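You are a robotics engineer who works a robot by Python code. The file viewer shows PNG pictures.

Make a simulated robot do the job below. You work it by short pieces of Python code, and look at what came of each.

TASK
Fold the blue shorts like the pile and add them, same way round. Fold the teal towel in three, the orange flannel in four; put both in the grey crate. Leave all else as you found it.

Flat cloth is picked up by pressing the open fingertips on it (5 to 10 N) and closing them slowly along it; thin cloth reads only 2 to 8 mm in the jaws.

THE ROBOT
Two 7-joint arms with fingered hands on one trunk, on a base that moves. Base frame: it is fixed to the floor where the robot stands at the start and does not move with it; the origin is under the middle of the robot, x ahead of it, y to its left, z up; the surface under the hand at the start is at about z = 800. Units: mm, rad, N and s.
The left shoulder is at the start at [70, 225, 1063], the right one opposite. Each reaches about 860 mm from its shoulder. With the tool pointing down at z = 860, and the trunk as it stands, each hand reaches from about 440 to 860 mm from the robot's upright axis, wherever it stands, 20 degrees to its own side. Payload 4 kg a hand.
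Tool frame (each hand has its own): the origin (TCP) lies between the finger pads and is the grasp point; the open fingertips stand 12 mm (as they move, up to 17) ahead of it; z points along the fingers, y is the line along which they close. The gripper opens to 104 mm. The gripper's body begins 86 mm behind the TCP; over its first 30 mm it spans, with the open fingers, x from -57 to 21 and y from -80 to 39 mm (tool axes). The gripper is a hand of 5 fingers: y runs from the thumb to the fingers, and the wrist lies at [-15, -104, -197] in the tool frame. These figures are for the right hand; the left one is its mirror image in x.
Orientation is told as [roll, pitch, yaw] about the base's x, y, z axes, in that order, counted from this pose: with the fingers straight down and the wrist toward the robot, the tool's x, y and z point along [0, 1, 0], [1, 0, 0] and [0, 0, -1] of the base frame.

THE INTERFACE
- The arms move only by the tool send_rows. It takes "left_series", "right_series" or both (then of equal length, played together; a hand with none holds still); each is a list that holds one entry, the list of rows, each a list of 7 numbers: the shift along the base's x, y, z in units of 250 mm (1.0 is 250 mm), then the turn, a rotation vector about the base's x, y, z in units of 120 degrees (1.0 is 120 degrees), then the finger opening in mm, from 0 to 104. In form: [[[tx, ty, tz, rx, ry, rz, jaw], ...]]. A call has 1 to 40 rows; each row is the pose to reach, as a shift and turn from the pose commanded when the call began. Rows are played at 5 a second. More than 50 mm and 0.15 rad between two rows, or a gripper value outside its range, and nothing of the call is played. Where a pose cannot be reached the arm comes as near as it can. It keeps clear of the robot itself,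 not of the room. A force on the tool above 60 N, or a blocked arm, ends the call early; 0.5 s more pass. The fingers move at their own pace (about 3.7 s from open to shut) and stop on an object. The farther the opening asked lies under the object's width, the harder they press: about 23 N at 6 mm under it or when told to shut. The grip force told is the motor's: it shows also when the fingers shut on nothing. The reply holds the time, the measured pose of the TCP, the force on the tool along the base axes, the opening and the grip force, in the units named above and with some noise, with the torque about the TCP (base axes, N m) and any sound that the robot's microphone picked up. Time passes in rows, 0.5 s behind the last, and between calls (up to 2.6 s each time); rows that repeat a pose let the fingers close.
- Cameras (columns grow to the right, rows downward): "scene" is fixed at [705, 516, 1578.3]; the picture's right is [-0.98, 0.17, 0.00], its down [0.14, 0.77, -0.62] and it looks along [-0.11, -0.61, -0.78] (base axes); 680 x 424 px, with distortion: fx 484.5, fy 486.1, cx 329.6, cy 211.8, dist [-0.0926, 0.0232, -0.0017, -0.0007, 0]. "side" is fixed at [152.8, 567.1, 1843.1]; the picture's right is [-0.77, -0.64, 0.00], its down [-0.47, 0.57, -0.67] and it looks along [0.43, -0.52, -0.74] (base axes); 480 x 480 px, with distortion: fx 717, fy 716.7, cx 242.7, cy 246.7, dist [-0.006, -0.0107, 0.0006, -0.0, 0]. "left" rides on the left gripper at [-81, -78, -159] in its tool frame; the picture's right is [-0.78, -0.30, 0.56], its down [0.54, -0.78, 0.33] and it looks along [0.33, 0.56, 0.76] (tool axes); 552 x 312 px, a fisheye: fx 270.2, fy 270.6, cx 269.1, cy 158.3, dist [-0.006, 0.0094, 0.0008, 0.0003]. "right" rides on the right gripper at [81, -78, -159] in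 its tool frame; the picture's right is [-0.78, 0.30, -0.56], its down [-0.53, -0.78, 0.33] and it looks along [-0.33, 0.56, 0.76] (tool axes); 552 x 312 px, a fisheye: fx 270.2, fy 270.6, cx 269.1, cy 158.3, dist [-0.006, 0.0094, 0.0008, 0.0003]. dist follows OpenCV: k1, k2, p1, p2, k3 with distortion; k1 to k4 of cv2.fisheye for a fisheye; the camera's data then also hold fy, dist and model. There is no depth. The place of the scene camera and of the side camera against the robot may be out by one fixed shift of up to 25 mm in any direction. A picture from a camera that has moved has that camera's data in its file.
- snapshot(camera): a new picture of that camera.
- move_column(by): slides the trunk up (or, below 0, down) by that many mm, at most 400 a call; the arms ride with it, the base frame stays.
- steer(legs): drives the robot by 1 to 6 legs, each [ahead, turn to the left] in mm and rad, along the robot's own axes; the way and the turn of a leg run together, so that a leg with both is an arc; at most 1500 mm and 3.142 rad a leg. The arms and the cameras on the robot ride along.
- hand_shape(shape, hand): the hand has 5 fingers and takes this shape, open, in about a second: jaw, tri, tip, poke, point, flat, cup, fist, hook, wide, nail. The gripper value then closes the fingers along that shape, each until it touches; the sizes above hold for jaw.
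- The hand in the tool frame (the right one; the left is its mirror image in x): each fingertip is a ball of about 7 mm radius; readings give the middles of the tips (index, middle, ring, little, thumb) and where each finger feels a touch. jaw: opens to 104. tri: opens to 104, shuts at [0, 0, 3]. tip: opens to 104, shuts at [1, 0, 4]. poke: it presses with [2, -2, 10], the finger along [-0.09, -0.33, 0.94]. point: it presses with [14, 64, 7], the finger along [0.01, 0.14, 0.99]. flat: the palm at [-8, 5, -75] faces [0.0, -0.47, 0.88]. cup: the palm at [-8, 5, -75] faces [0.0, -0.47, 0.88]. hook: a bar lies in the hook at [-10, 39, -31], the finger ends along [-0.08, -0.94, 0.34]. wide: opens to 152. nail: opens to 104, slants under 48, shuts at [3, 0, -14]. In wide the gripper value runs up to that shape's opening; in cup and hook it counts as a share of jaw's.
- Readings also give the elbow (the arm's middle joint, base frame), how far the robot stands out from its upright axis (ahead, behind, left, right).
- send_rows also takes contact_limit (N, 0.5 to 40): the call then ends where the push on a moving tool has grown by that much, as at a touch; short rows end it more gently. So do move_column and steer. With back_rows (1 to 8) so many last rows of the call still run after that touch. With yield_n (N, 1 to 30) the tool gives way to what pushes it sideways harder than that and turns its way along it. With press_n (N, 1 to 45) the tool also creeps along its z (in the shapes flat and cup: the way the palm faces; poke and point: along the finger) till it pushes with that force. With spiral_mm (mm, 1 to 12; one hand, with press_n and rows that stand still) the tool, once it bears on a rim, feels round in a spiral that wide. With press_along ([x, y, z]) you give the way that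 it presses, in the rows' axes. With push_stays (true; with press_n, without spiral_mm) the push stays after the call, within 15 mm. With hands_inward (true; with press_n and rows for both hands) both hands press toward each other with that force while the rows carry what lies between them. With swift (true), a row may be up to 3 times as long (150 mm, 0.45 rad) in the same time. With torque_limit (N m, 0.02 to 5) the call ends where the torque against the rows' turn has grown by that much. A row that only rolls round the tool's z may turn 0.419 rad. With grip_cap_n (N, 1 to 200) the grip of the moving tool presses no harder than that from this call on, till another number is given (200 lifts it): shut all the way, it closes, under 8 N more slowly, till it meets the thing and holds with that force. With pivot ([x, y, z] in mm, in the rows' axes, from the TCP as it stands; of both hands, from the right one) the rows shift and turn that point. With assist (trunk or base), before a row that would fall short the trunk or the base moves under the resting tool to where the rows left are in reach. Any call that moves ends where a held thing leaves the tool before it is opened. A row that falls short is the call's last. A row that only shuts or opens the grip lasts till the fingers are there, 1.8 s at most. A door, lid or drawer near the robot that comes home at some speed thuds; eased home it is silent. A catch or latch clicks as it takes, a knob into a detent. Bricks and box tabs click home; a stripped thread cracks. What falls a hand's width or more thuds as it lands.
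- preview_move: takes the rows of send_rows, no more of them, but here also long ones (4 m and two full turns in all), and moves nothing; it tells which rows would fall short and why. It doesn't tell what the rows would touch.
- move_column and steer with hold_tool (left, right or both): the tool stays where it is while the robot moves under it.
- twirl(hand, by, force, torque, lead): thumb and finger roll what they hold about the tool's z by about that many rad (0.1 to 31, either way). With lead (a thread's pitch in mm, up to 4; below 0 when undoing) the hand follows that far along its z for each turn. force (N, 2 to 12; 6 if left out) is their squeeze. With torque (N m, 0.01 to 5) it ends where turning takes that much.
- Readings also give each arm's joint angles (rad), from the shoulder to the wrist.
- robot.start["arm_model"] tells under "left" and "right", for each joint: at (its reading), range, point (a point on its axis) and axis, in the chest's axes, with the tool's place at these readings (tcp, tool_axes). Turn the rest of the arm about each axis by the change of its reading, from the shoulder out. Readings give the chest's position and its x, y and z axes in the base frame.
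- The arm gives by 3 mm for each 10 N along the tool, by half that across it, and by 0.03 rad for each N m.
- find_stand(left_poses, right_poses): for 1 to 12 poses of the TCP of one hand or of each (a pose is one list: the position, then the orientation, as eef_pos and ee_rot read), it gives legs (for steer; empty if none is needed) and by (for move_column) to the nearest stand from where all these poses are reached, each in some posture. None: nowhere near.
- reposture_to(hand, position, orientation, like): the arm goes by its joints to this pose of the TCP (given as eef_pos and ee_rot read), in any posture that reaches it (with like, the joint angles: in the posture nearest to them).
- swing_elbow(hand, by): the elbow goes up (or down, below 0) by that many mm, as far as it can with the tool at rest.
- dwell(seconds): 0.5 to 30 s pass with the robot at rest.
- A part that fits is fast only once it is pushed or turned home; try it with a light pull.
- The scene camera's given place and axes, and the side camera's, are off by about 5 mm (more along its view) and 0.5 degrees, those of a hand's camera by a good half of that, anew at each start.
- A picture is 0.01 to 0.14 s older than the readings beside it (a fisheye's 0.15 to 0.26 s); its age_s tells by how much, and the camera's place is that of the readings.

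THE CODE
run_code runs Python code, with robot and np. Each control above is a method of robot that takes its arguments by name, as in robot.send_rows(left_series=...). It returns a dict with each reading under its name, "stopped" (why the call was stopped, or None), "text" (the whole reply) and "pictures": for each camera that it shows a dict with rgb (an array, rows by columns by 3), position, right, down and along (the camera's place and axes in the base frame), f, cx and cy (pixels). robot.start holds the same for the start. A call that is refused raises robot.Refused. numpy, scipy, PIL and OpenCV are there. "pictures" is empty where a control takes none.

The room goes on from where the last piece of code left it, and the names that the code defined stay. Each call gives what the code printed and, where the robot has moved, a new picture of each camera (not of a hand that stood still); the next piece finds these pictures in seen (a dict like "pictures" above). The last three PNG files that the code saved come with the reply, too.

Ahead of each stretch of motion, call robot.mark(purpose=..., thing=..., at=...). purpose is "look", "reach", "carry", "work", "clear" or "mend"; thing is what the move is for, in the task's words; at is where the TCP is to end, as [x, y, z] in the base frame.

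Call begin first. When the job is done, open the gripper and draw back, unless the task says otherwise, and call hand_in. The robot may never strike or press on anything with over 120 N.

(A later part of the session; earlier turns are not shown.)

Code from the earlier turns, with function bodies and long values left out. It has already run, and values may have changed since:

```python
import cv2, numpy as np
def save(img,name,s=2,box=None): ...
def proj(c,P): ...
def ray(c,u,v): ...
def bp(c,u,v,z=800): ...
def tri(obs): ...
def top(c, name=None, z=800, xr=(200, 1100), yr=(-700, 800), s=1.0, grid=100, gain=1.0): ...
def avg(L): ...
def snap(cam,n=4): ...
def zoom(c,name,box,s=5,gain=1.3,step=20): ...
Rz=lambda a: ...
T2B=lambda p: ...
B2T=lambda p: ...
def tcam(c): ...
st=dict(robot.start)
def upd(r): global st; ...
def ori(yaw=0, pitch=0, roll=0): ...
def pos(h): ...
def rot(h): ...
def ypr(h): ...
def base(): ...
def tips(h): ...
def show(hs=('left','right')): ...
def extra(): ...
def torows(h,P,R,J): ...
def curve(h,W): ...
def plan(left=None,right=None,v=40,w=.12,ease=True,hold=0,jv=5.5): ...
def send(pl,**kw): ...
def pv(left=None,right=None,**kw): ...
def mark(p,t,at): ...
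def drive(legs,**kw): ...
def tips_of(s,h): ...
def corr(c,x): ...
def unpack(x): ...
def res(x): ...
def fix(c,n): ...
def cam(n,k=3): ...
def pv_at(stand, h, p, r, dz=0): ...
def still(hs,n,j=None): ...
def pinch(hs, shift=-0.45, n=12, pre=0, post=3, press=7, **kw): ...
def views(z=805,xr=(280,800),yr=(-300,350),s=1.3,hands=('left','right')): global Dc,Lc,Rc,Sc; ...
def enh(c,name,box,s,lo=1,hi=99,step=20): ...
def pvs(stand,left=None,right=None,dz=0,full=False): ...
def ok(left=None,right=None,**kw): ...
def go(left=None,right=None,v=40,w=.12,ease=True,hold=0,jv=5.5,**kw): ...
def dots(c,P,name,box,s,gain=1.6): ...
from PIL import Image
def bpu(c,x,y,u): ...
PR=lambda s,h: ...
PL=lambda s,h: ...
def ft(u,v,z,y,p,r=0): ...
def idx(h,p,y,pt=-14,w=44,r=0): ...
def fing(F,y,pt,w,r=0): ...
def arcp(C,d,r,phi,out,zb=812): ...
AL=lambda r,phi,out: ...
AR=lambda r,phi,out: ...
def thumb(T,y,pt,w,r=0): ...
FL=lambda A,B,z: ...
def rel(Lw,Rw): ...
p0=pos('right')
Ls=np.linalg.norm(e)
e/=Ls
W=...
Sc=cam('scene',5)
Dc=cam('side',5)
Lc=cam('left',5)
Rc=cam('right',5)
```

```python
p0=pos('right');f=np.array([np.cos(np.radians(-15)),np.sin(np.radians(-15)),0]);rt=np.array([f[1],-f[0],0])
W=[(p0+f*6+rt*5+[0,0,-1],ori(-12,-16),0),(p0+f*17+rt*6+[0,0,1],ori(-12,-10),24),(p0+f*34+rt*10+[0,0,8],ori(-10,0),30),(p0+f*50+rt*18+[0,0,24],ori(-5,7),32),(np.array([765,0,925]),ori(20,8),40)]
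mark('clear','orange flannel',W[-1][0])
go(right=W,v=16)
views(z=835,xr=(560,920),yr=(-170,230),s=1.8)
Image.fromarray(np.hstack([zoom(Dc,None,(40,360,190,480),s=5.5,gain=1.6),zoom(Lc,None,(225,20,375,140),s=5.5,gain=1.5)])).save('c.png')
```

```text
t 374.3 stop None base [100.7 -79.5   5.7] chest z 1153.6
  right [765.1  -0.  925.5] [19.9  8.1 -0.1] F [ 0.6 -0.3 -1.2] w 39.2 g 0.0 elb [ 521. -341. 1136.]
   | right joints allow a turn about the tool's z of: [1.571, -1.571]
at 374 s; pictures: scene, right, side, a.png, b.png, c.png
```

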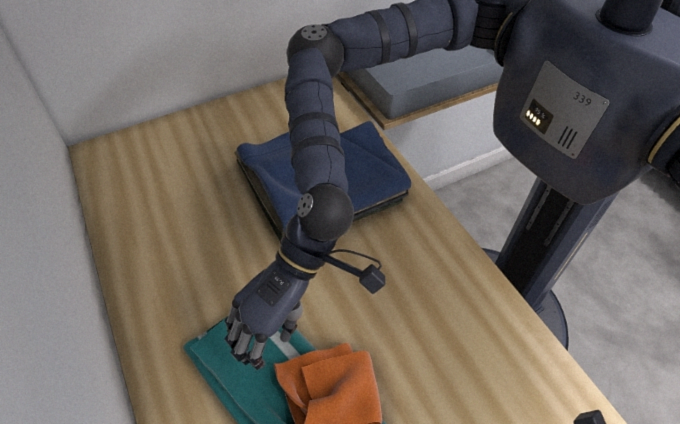

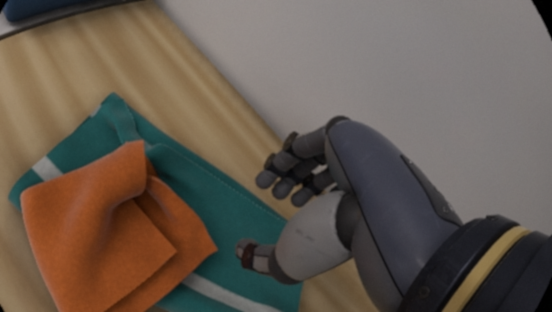

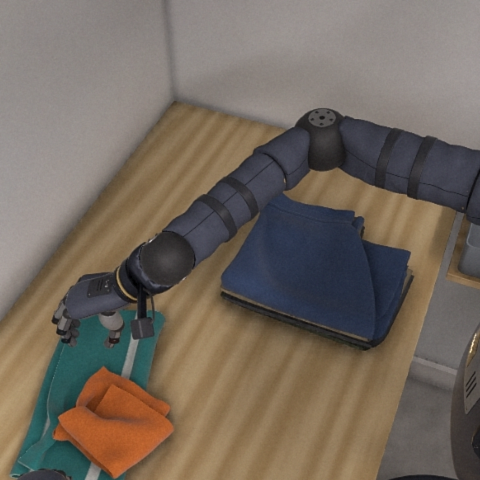

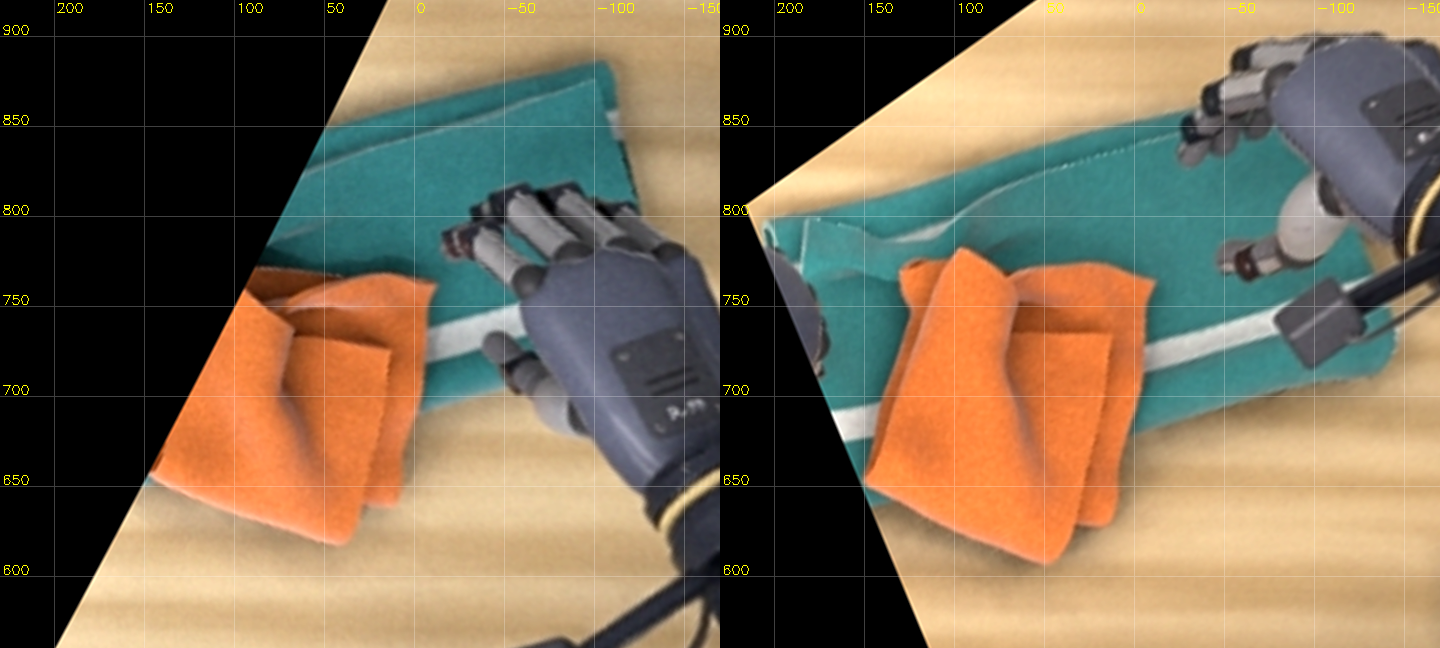

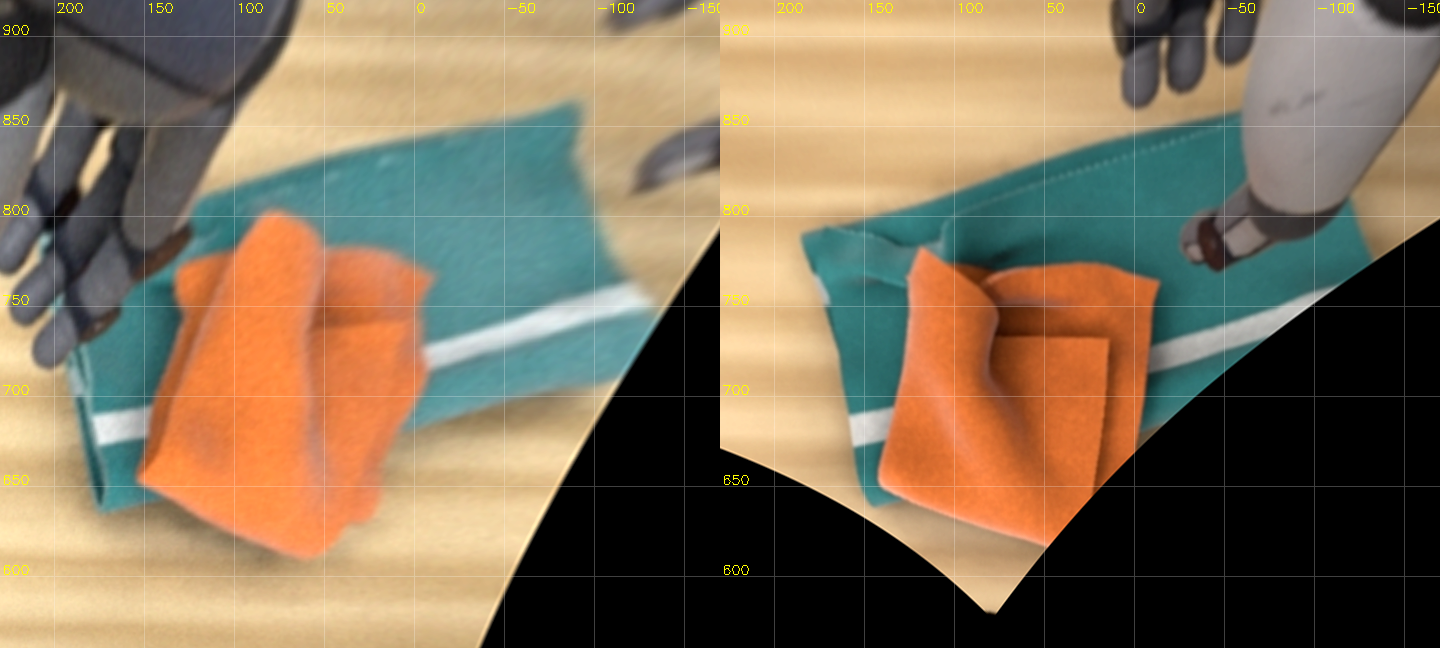

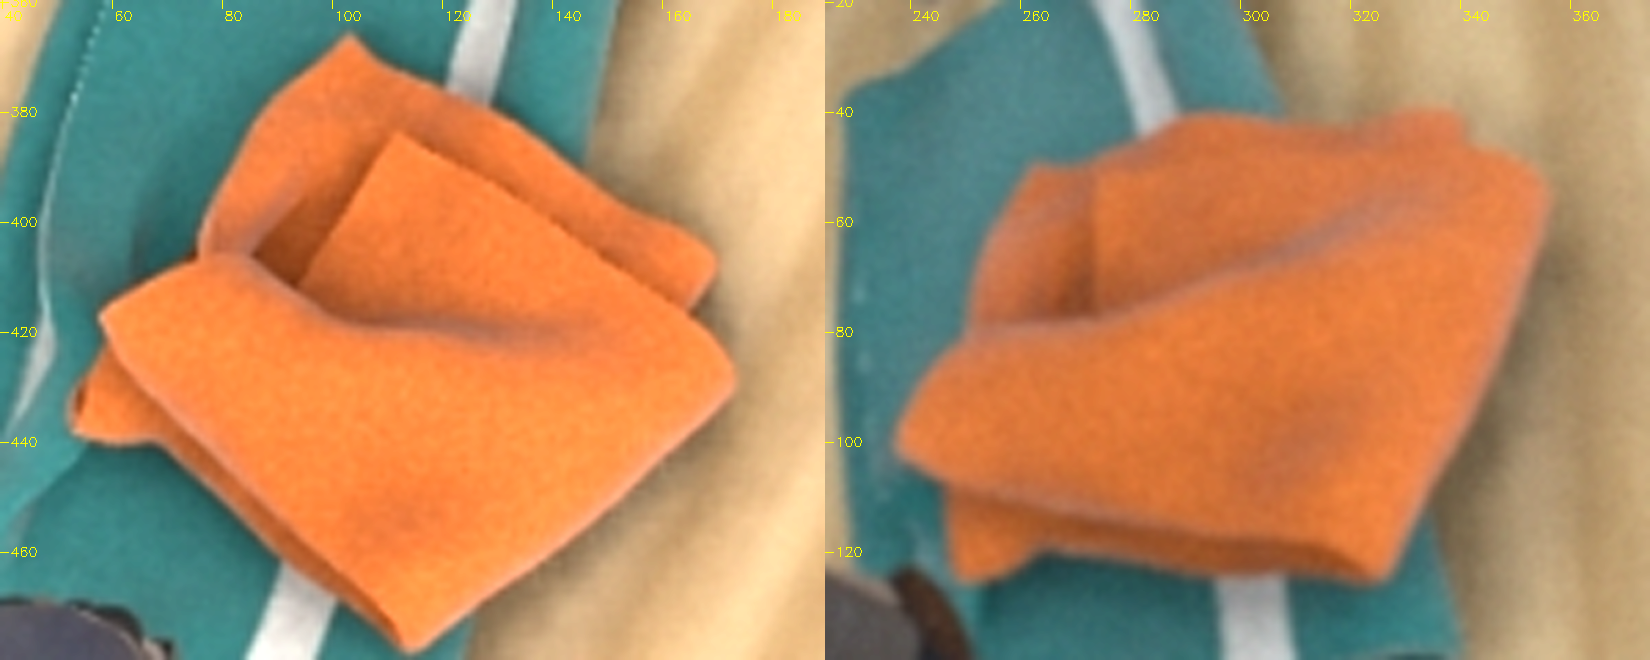

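```python
Sc=cam('scene',5);Dc=cam('side',5);Lc=cam('left',5);Rc=cam('right',5)
Image.fromarray(np.hstack([zoom(Rc,None,(0,120,240,312),s=4,gain=1.8),np.pad(zoom(Sc,None,(260,324,400,424),s=5.5,gain=1.6),((0,218),(0,0),(0,0)))])).save('a.png')
for n,P in dict(TC=[(Dc,111.5,383.5),(Rc,177,253),(Lc,274,50)],M=[(Dc,58,417),(Lc,238,101),(Rc,143,141)],C2=[(Dc,103,366),(Rc,218,249)],FR=[(Dc,173,428),(Lc,356,53),(Sc,368,352)],FLf=[(Dc,114,478),(Lc,326,125),(Rc,23,195)],FR2=[(Dc,170,408),(Lc,340,40),(Sc,349,344)]).items():
    print(n,tri(P))
```

```text
TC (array([729.21466099,  16.26521827, 847.18730499]), [1.8863808248230898, 3.4221409879196685, 2.642395918772161])
M (array([767.30830883, 108.61917599, 865.56407265]), [0.14427657382660508, 2.2293906669427916, 2.2721857100236043])
C2 (array([769.04613417, -16.44901403, 824.62825406]), [0.5815135340758333, 0.5815135340759092])
FR (array([614.32148934,  35.49271753, 814.18100751]), [0.4829231833067046, 2.135002600489013, 2.6002849077131107])
FLf (array([656.06674796, 145.91090982, 822.2972288 ]), [0.8448452229546005, 3.007448257144908, 3.804371765126217])
FR2 (array([634.88669338,   7.67765208, 817.80982778]), [1.4513353690854183, 1.5177025184607658, 0.20208436247208703])
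at 374 s; pictures: a.png
```

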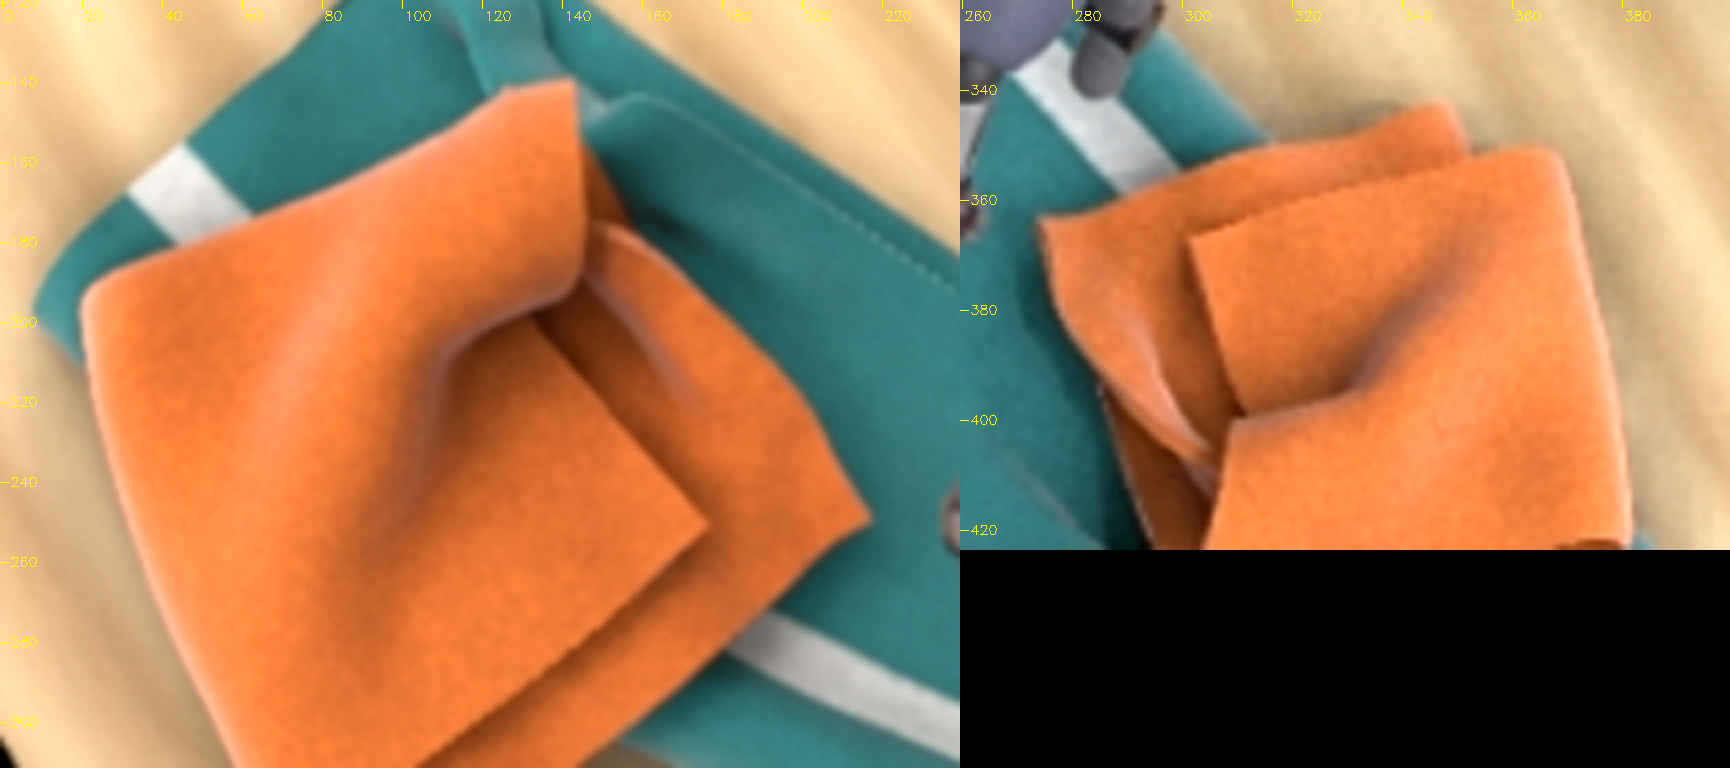

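```python
rowsI=[]
for z in (828,838,847):
    rowsI.append(np.hstack([top(c,None,z=z,xr=(680,790),yr=(-40,90),s=3,grid=20,gain=1.6) for c in (Sc,Dc,Lc,Rc)]))
Image.fromarray(np.vstack(rowsI)).save('a.png')
```

```text
at 374 s; pictures: a.png
```

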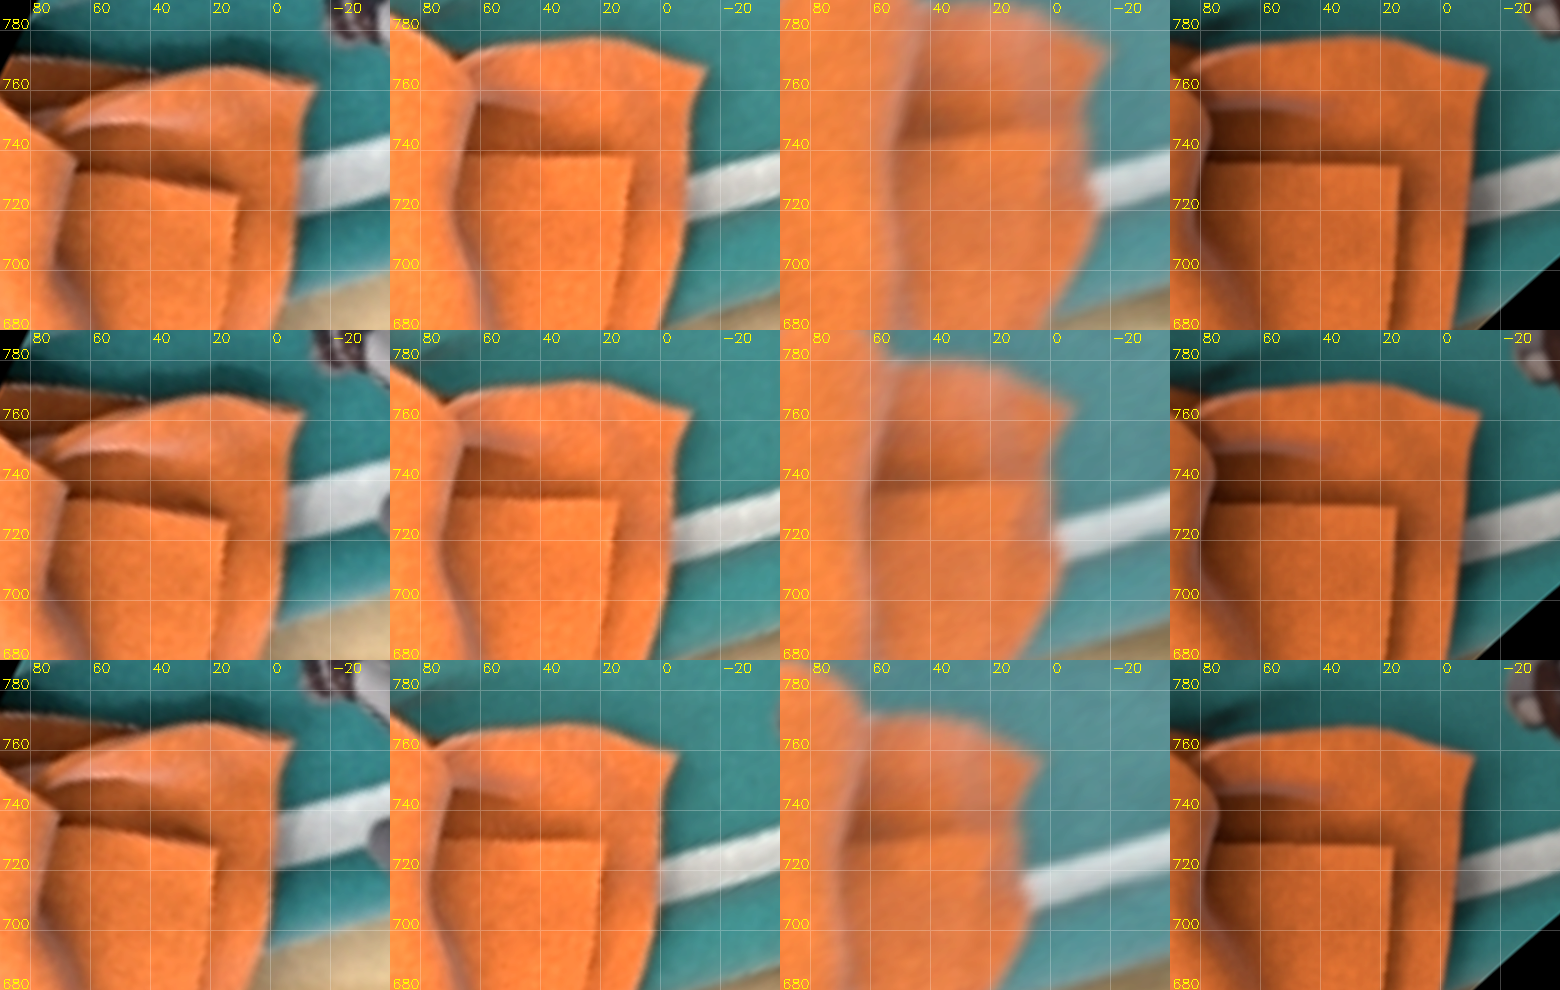

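```python
Y=95
W=[(np.array([735,-5,895]),ori(70,22),34),thumb((716.5,-2,856),Y,30,30),thumb((716,3,838.5),Y,30,30),thumb((715,14,838),Y,30,28),thumb((714.5,21,840),Y,28,15),thumb((714,25,843),Y,26,0)]
for w_ in W: print(w_[0].round(0))
mark('mend','orange flannel',W[-1][0])
go(right=W,v=18,hold=4,jv=4.5)
print(tips('right').round(0))
Sc=cam('scene');Dc=cam('side');Lc=cam('left');Rc=cam('right')
Image.fromarray(np.hstack([zoom(Dc,None,(40,360,190,480),s=5.5,gain=1.6),zoom(Rc,None,(170,150,340,286),s=4.86,gain=1.8)[:660]])).save('a.png')
Image.fromarray(np.hstack([zoom(Sc,None,(260,304,400,424),s=5.5,gain=1.6),zoom(Lc,None,(225,20,375,140),s=5.5,gain=1.5)])).save('b.png')
```

```text
[735  -5 895]
[715.  17. 870.]
[714.  22. 852.]
[713.  32. 851.]
[713.  33. 849.]
[713.  31. 849.]
t 379.6 stop None base [100.7 -79.5   5.7] chest z 1153.6
  right [713.8  30.5 848.5] [95.1 25.9 -0.2] F [ 0.2  1.5 -3.3] w 0.0 g 22.7 elb [ 496. -330. 1022.]
   | left_mean force: [-0.16, 0.0, -0.46]
   | right_mean force: [-0.51, 1.52, -3.5]
   | right joints allow a turn about the tool's z of: [0.524, -0.349]
[[706.  38. 846.]
 [726.  36. 847.]
 [741.  33. 849.]
 [756.  31. 860.]
 [714.  26. 842.]]
at 380 s; pictures: scene, right, side, a.png, b.png
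```

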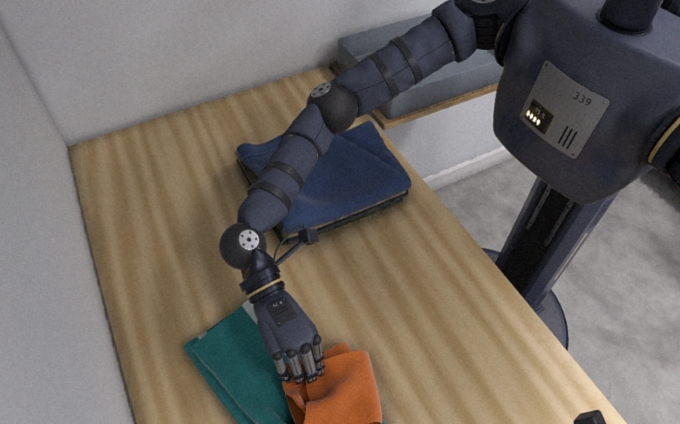

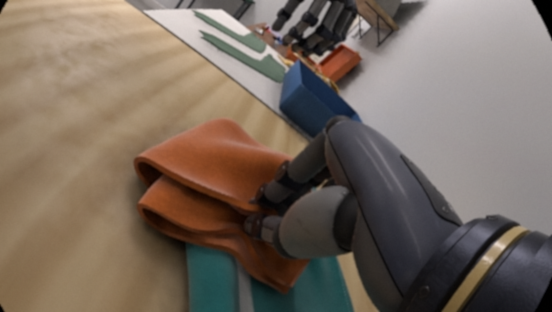

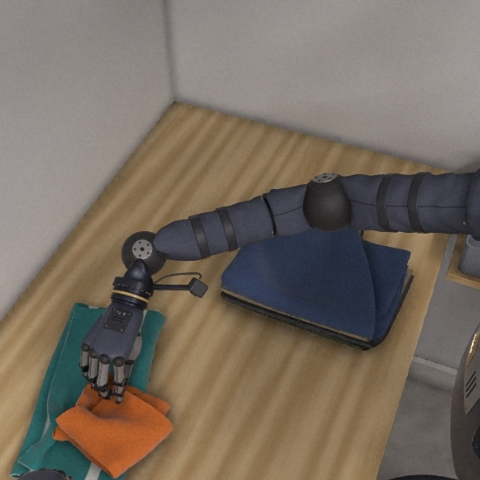

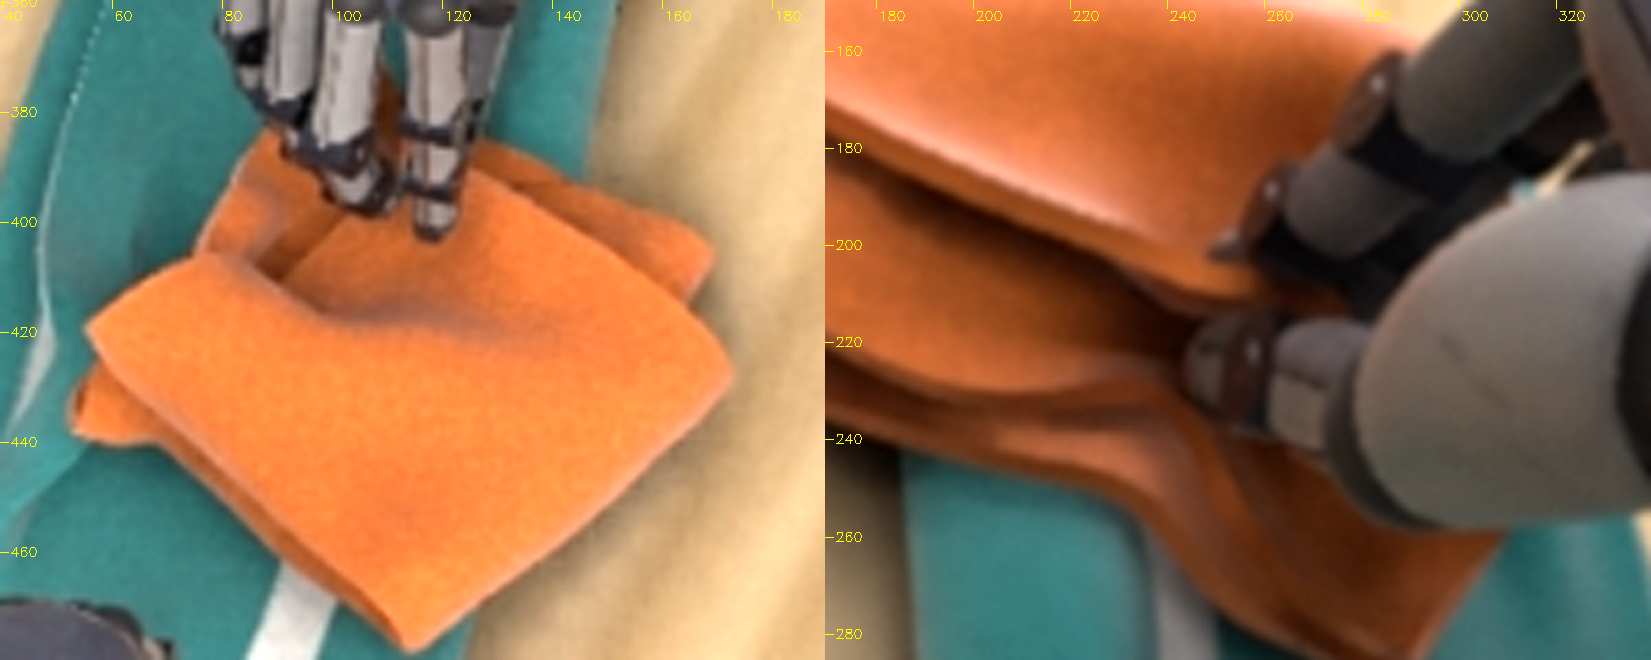

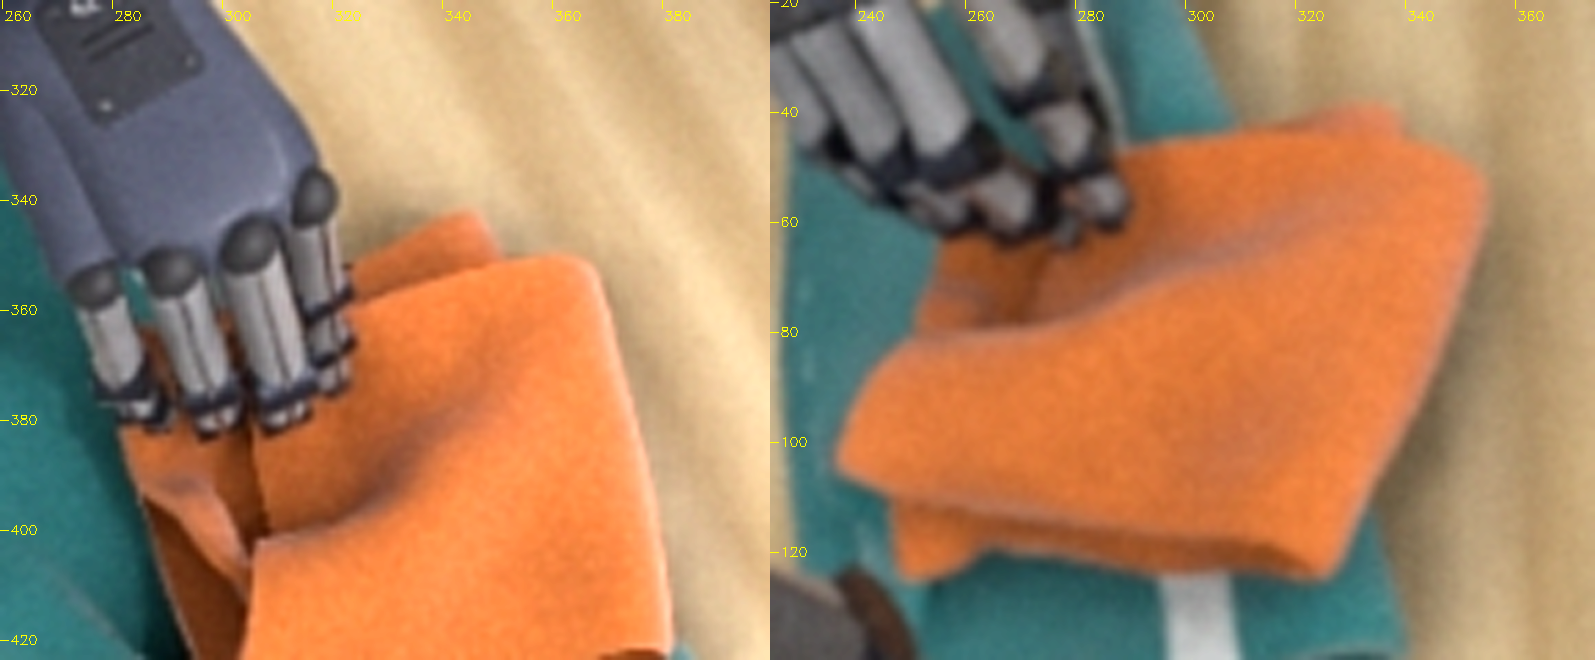

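```python
p0=pos('right');r0=rot('right')
mark('work','orange flannel',p0+[22,-28,0])
go(right=[(p0+[10,-14,3],r0,0),(p0+[22,-28,1],ori(90,26),0)],v=10)
Sc=cam('scene');Dc=cam('side');Lc=cam('left');Rc=cam('right')
Image.fromarray(np.hstack([zoom(Dc,None,(40,360,190,480),s=5.5,gain=1.6),zoom(Rc,None,(110,100,340,284),s=3.6,gain=1.8)[:660]])).save('a.png')
Image.fromarray(np.hstack([zoom(Sc,None,(260,304,400,424),s=5.5,gain=1.6),zoom(Lc,None,(225,20,375,140),s=5.5,gain=1.5)])).save('b.png')
```

```text
t 381.1 stop None base [100.7 -79.5   5.7] chest z 1153.6
  right [735.3   3.1 849.1] [89.7 26.1  0.5] F [-0.6  1.4 -2.3] w 0.0 g 23.2 elb [ 493. -346. 1022.]
   | right joints allow a turn about the tool's z of: [0.524, -0.349]
at 381 s; pictures: scene, right, side, a.png, b.png
```

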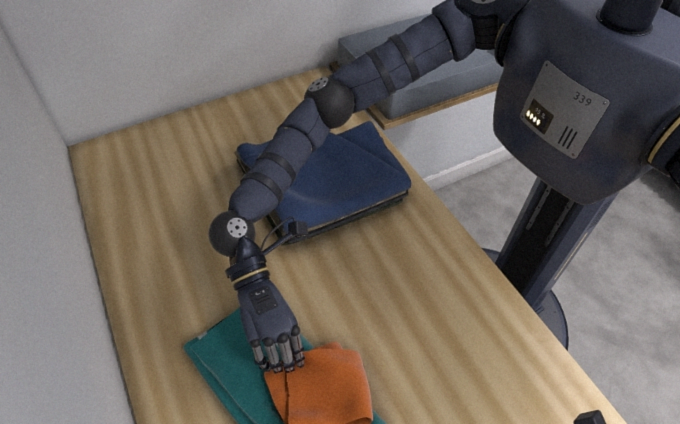

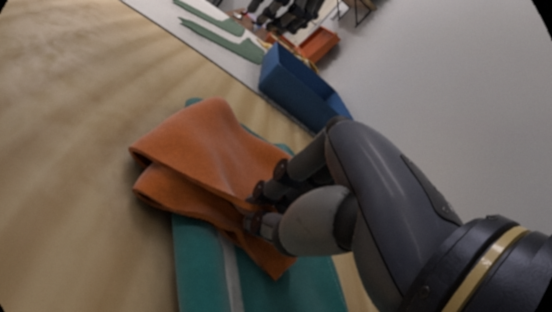

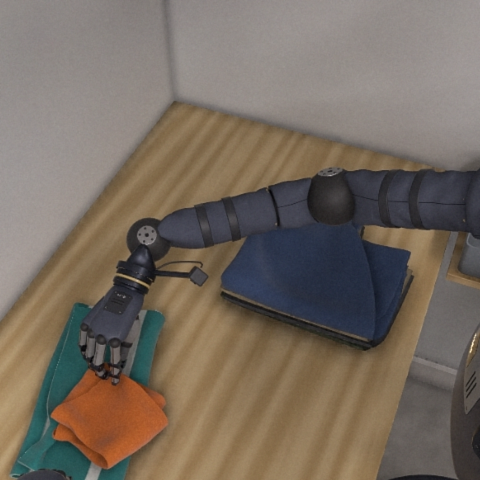

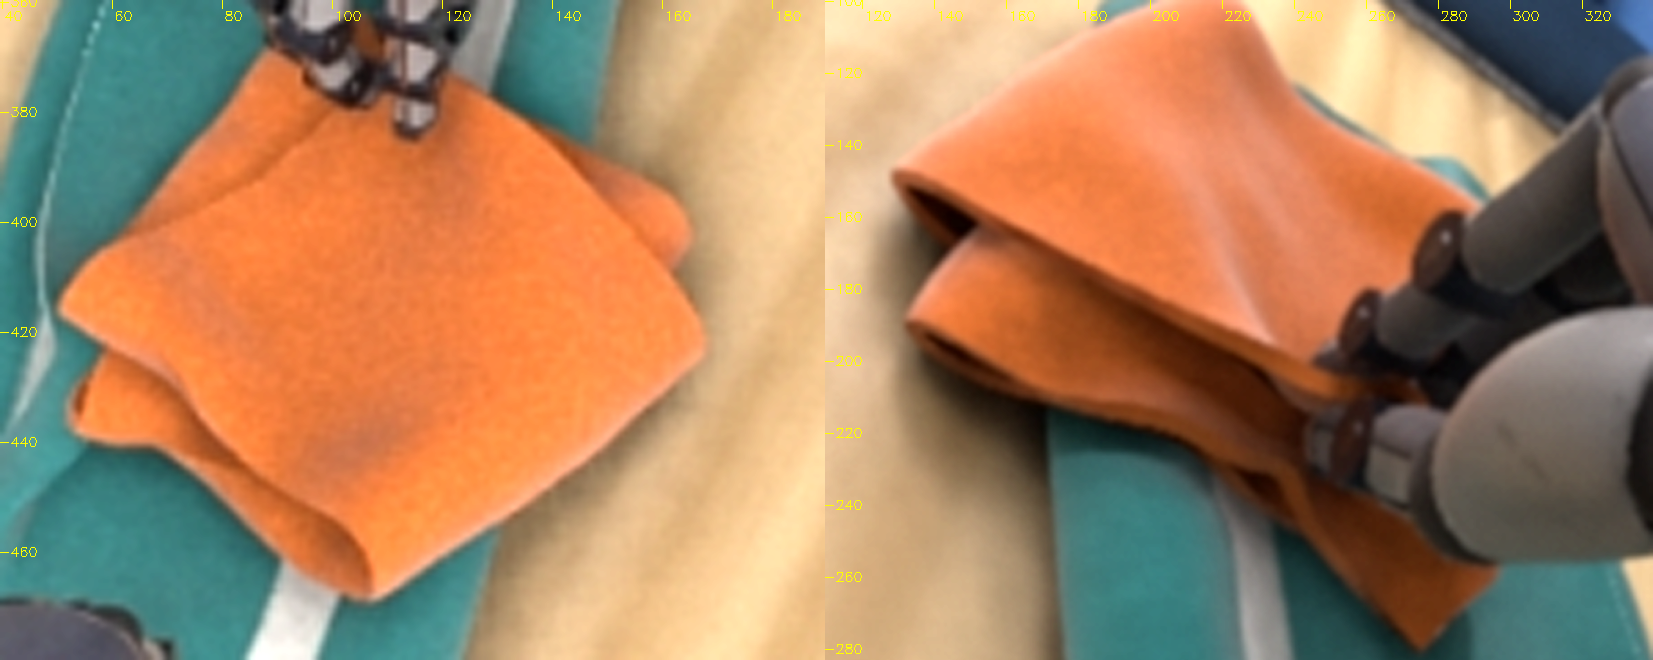

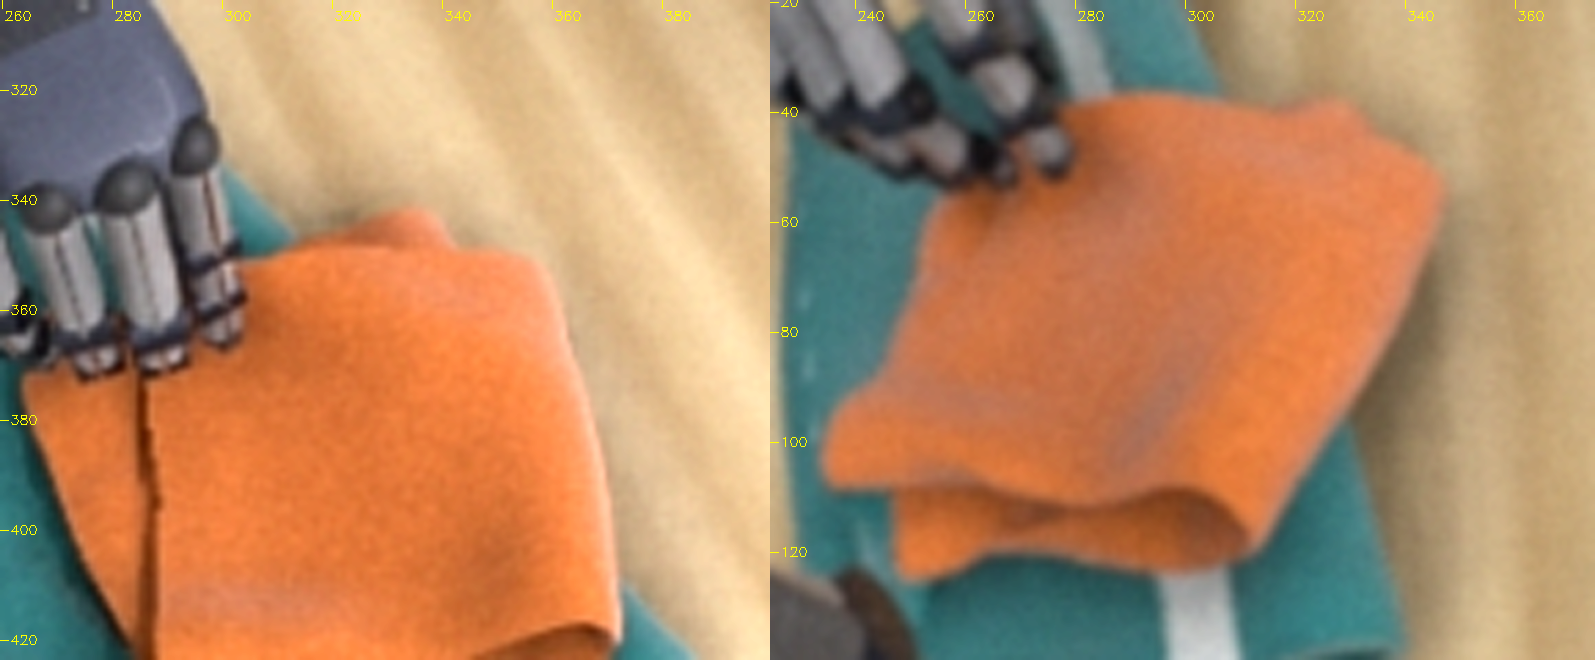

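```python
p0=pos('right');r0=rot('right');pl_=pos('left');rl_=rot('left')
R=[(p0+[0,-1,-1],r0,16),(p0+[1,-22,0],r0,24),(p0+[3,-55,14],ori(95,22),34),(np.array([735,-135,900]),ori(104,12),56)]
L=[(pl_,rl_,44),(pl_,rl_,44),(pl_+[3,-25,-8],ori(-67,3),48),(np.array([662,185,905]),ori(-76,10),56)]
mark('clear','orange flannel',R[-1][0])
go(L,R,v=25)
views(z=818,xr=(580,940),yr=(-200,240),s=1.7)
Image.fromarray(np.hstack([zoom(Dc,None,(0,290,200,480),s=3.6,gain=1.6),zoom(Sc,None,(310,0,540,190),s=3.6,gain=1.5)])).save('c.png')
```

```text
t 385.0 stop None base [100.7 -79.5   5.7] chest z 1153.8
  left [661.7 184.8 905. ] [-76.2  10.   -0.1] F [ 0.   0.1 -0.2] w 54.1 g 0.0 elb [ 357.  403. 1169.]
  right [ 735.7 -135.5  900.6] [103.8  12.   -0.4] F [-0.1  2.3 -1.6] w 54.6 g 0.0 elb [ 501. -401. 1083.]
   | left joints allow a turn about the tool's z of: [5.236, -0.698]
   | right joints allow a turn about the tool's z of: [4.014, -0.524]
at 385 s; pictures: scene, right, left, side, a.png, b.png, c.png
```

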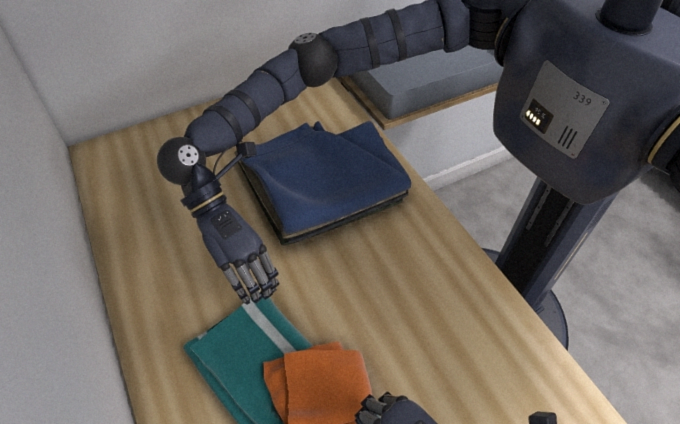

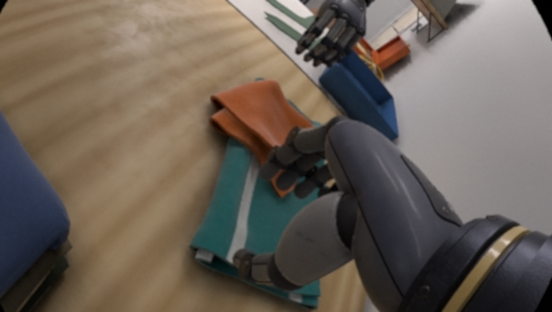

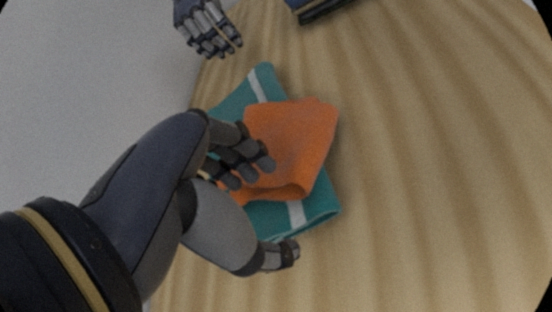

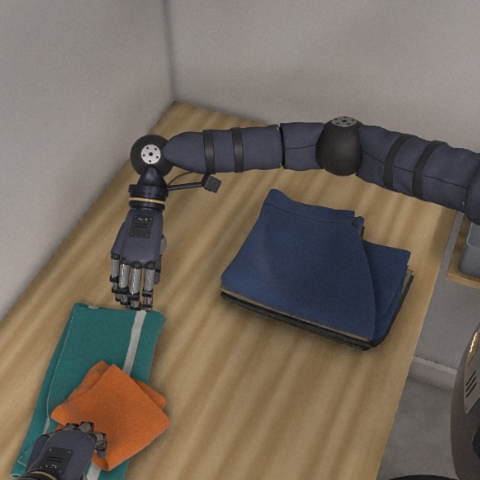

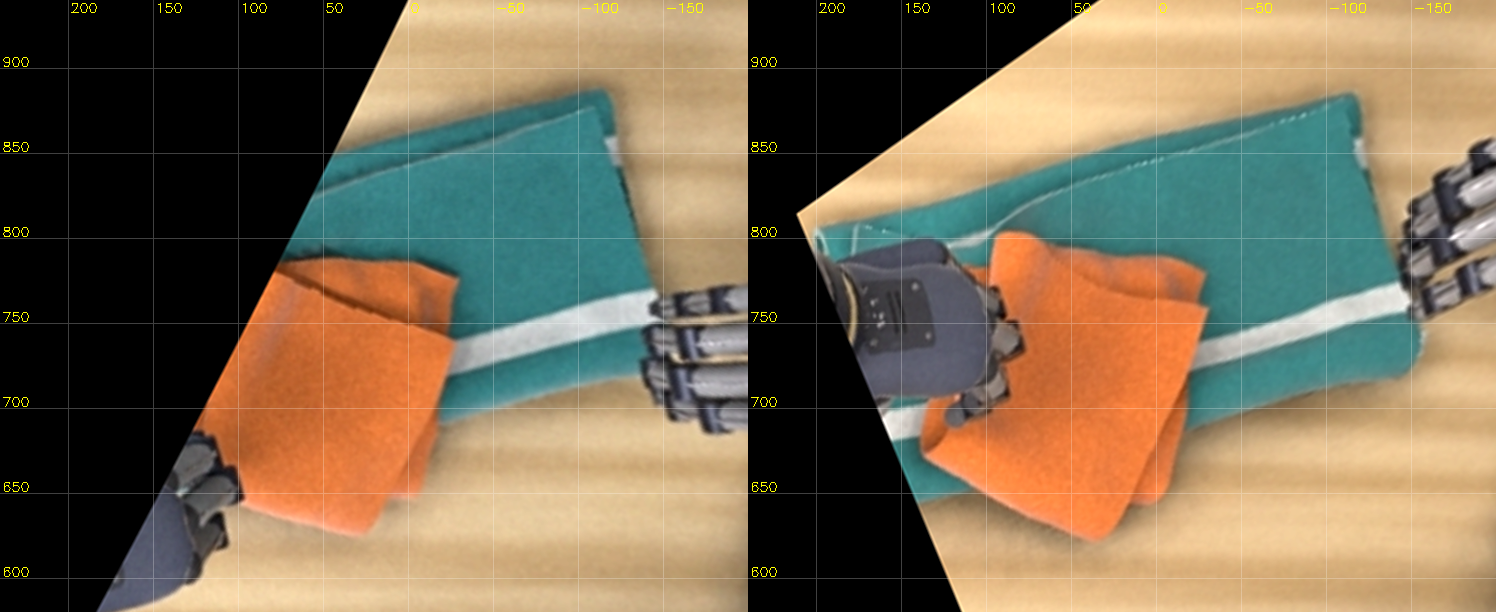

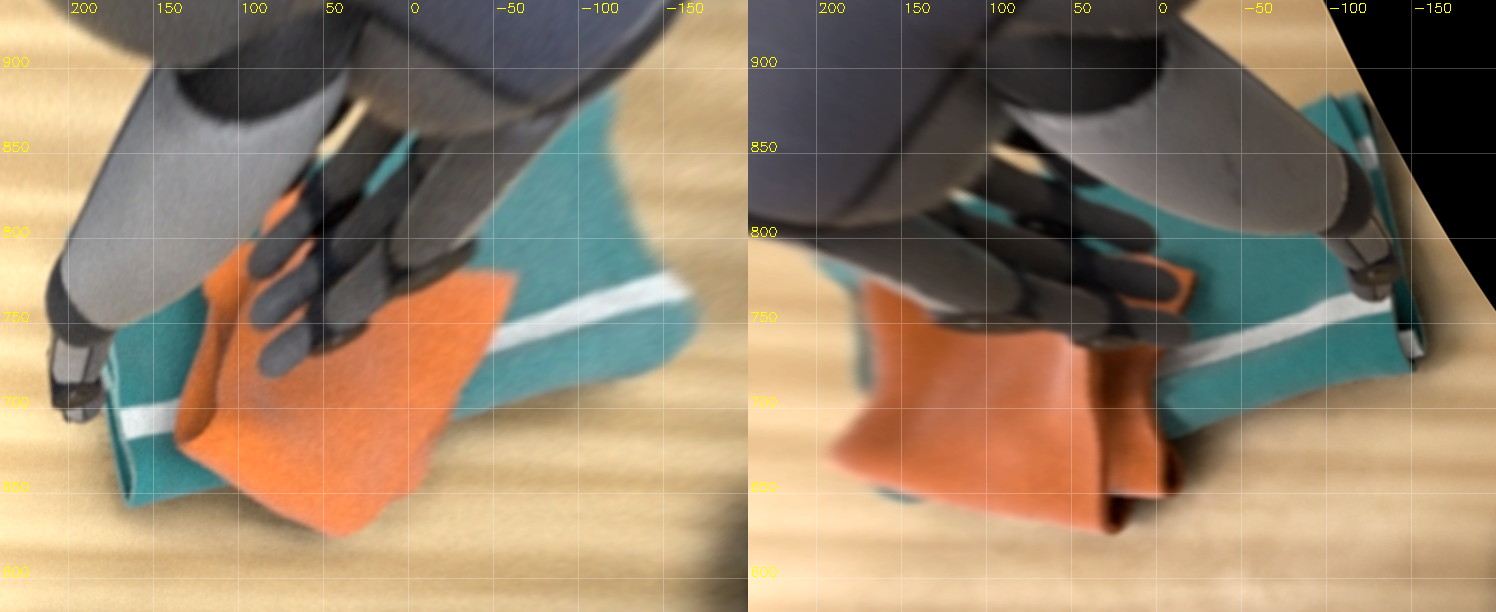

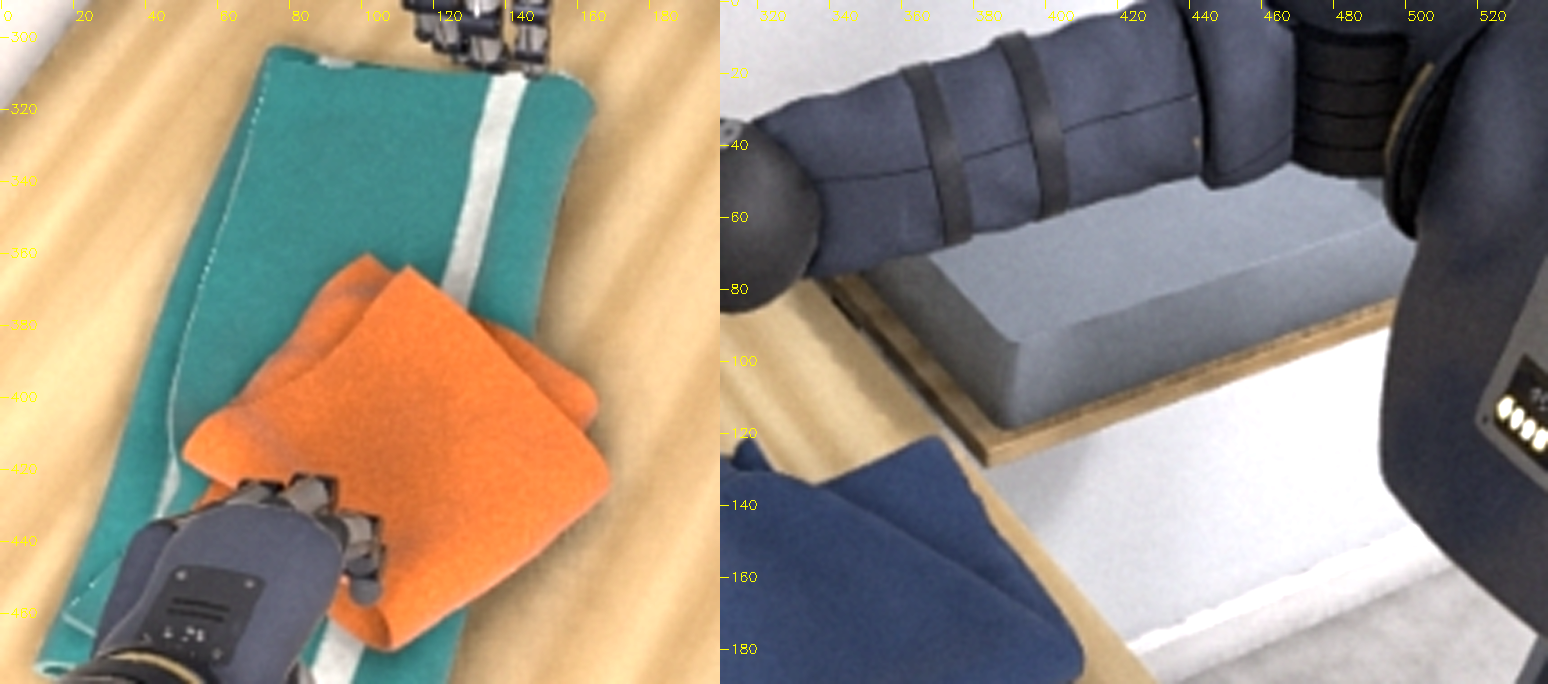

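```python
P0=robot.start['pictures'];print(P0.keys())
S0=dict(Sc);S0['rgb']=P0['scene']['rgb'];D0=dict(Dc);D0['rgb']=P0['side']['rgb']
Image.fromarray(np.hstack([zoom(S0,None,(310,0,570,150),s=5,gain=1.5),zoom(D0,None,(420,170,480,320),s=5,gain=1.5)])).save('a.png')
Image.fromarray(np.hstack([zoom(Sc,None,(310,0,570,150),s=5,gain=1.5),zoom(Dc,None,(420,170,480,320),s=5,gain=1.5)])).save('b.png')
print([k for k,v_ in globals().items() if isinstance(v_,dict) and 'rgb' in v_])
```

```text
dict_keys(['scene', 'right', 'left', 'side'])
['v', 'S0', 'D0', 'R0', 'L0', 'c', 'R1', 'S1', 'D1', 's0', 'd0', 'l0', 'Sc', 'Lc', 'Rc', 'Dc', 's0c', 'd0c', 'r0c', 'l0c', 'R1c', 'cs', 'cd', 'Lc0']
at 385 s; pictures: a.png, b.png
```

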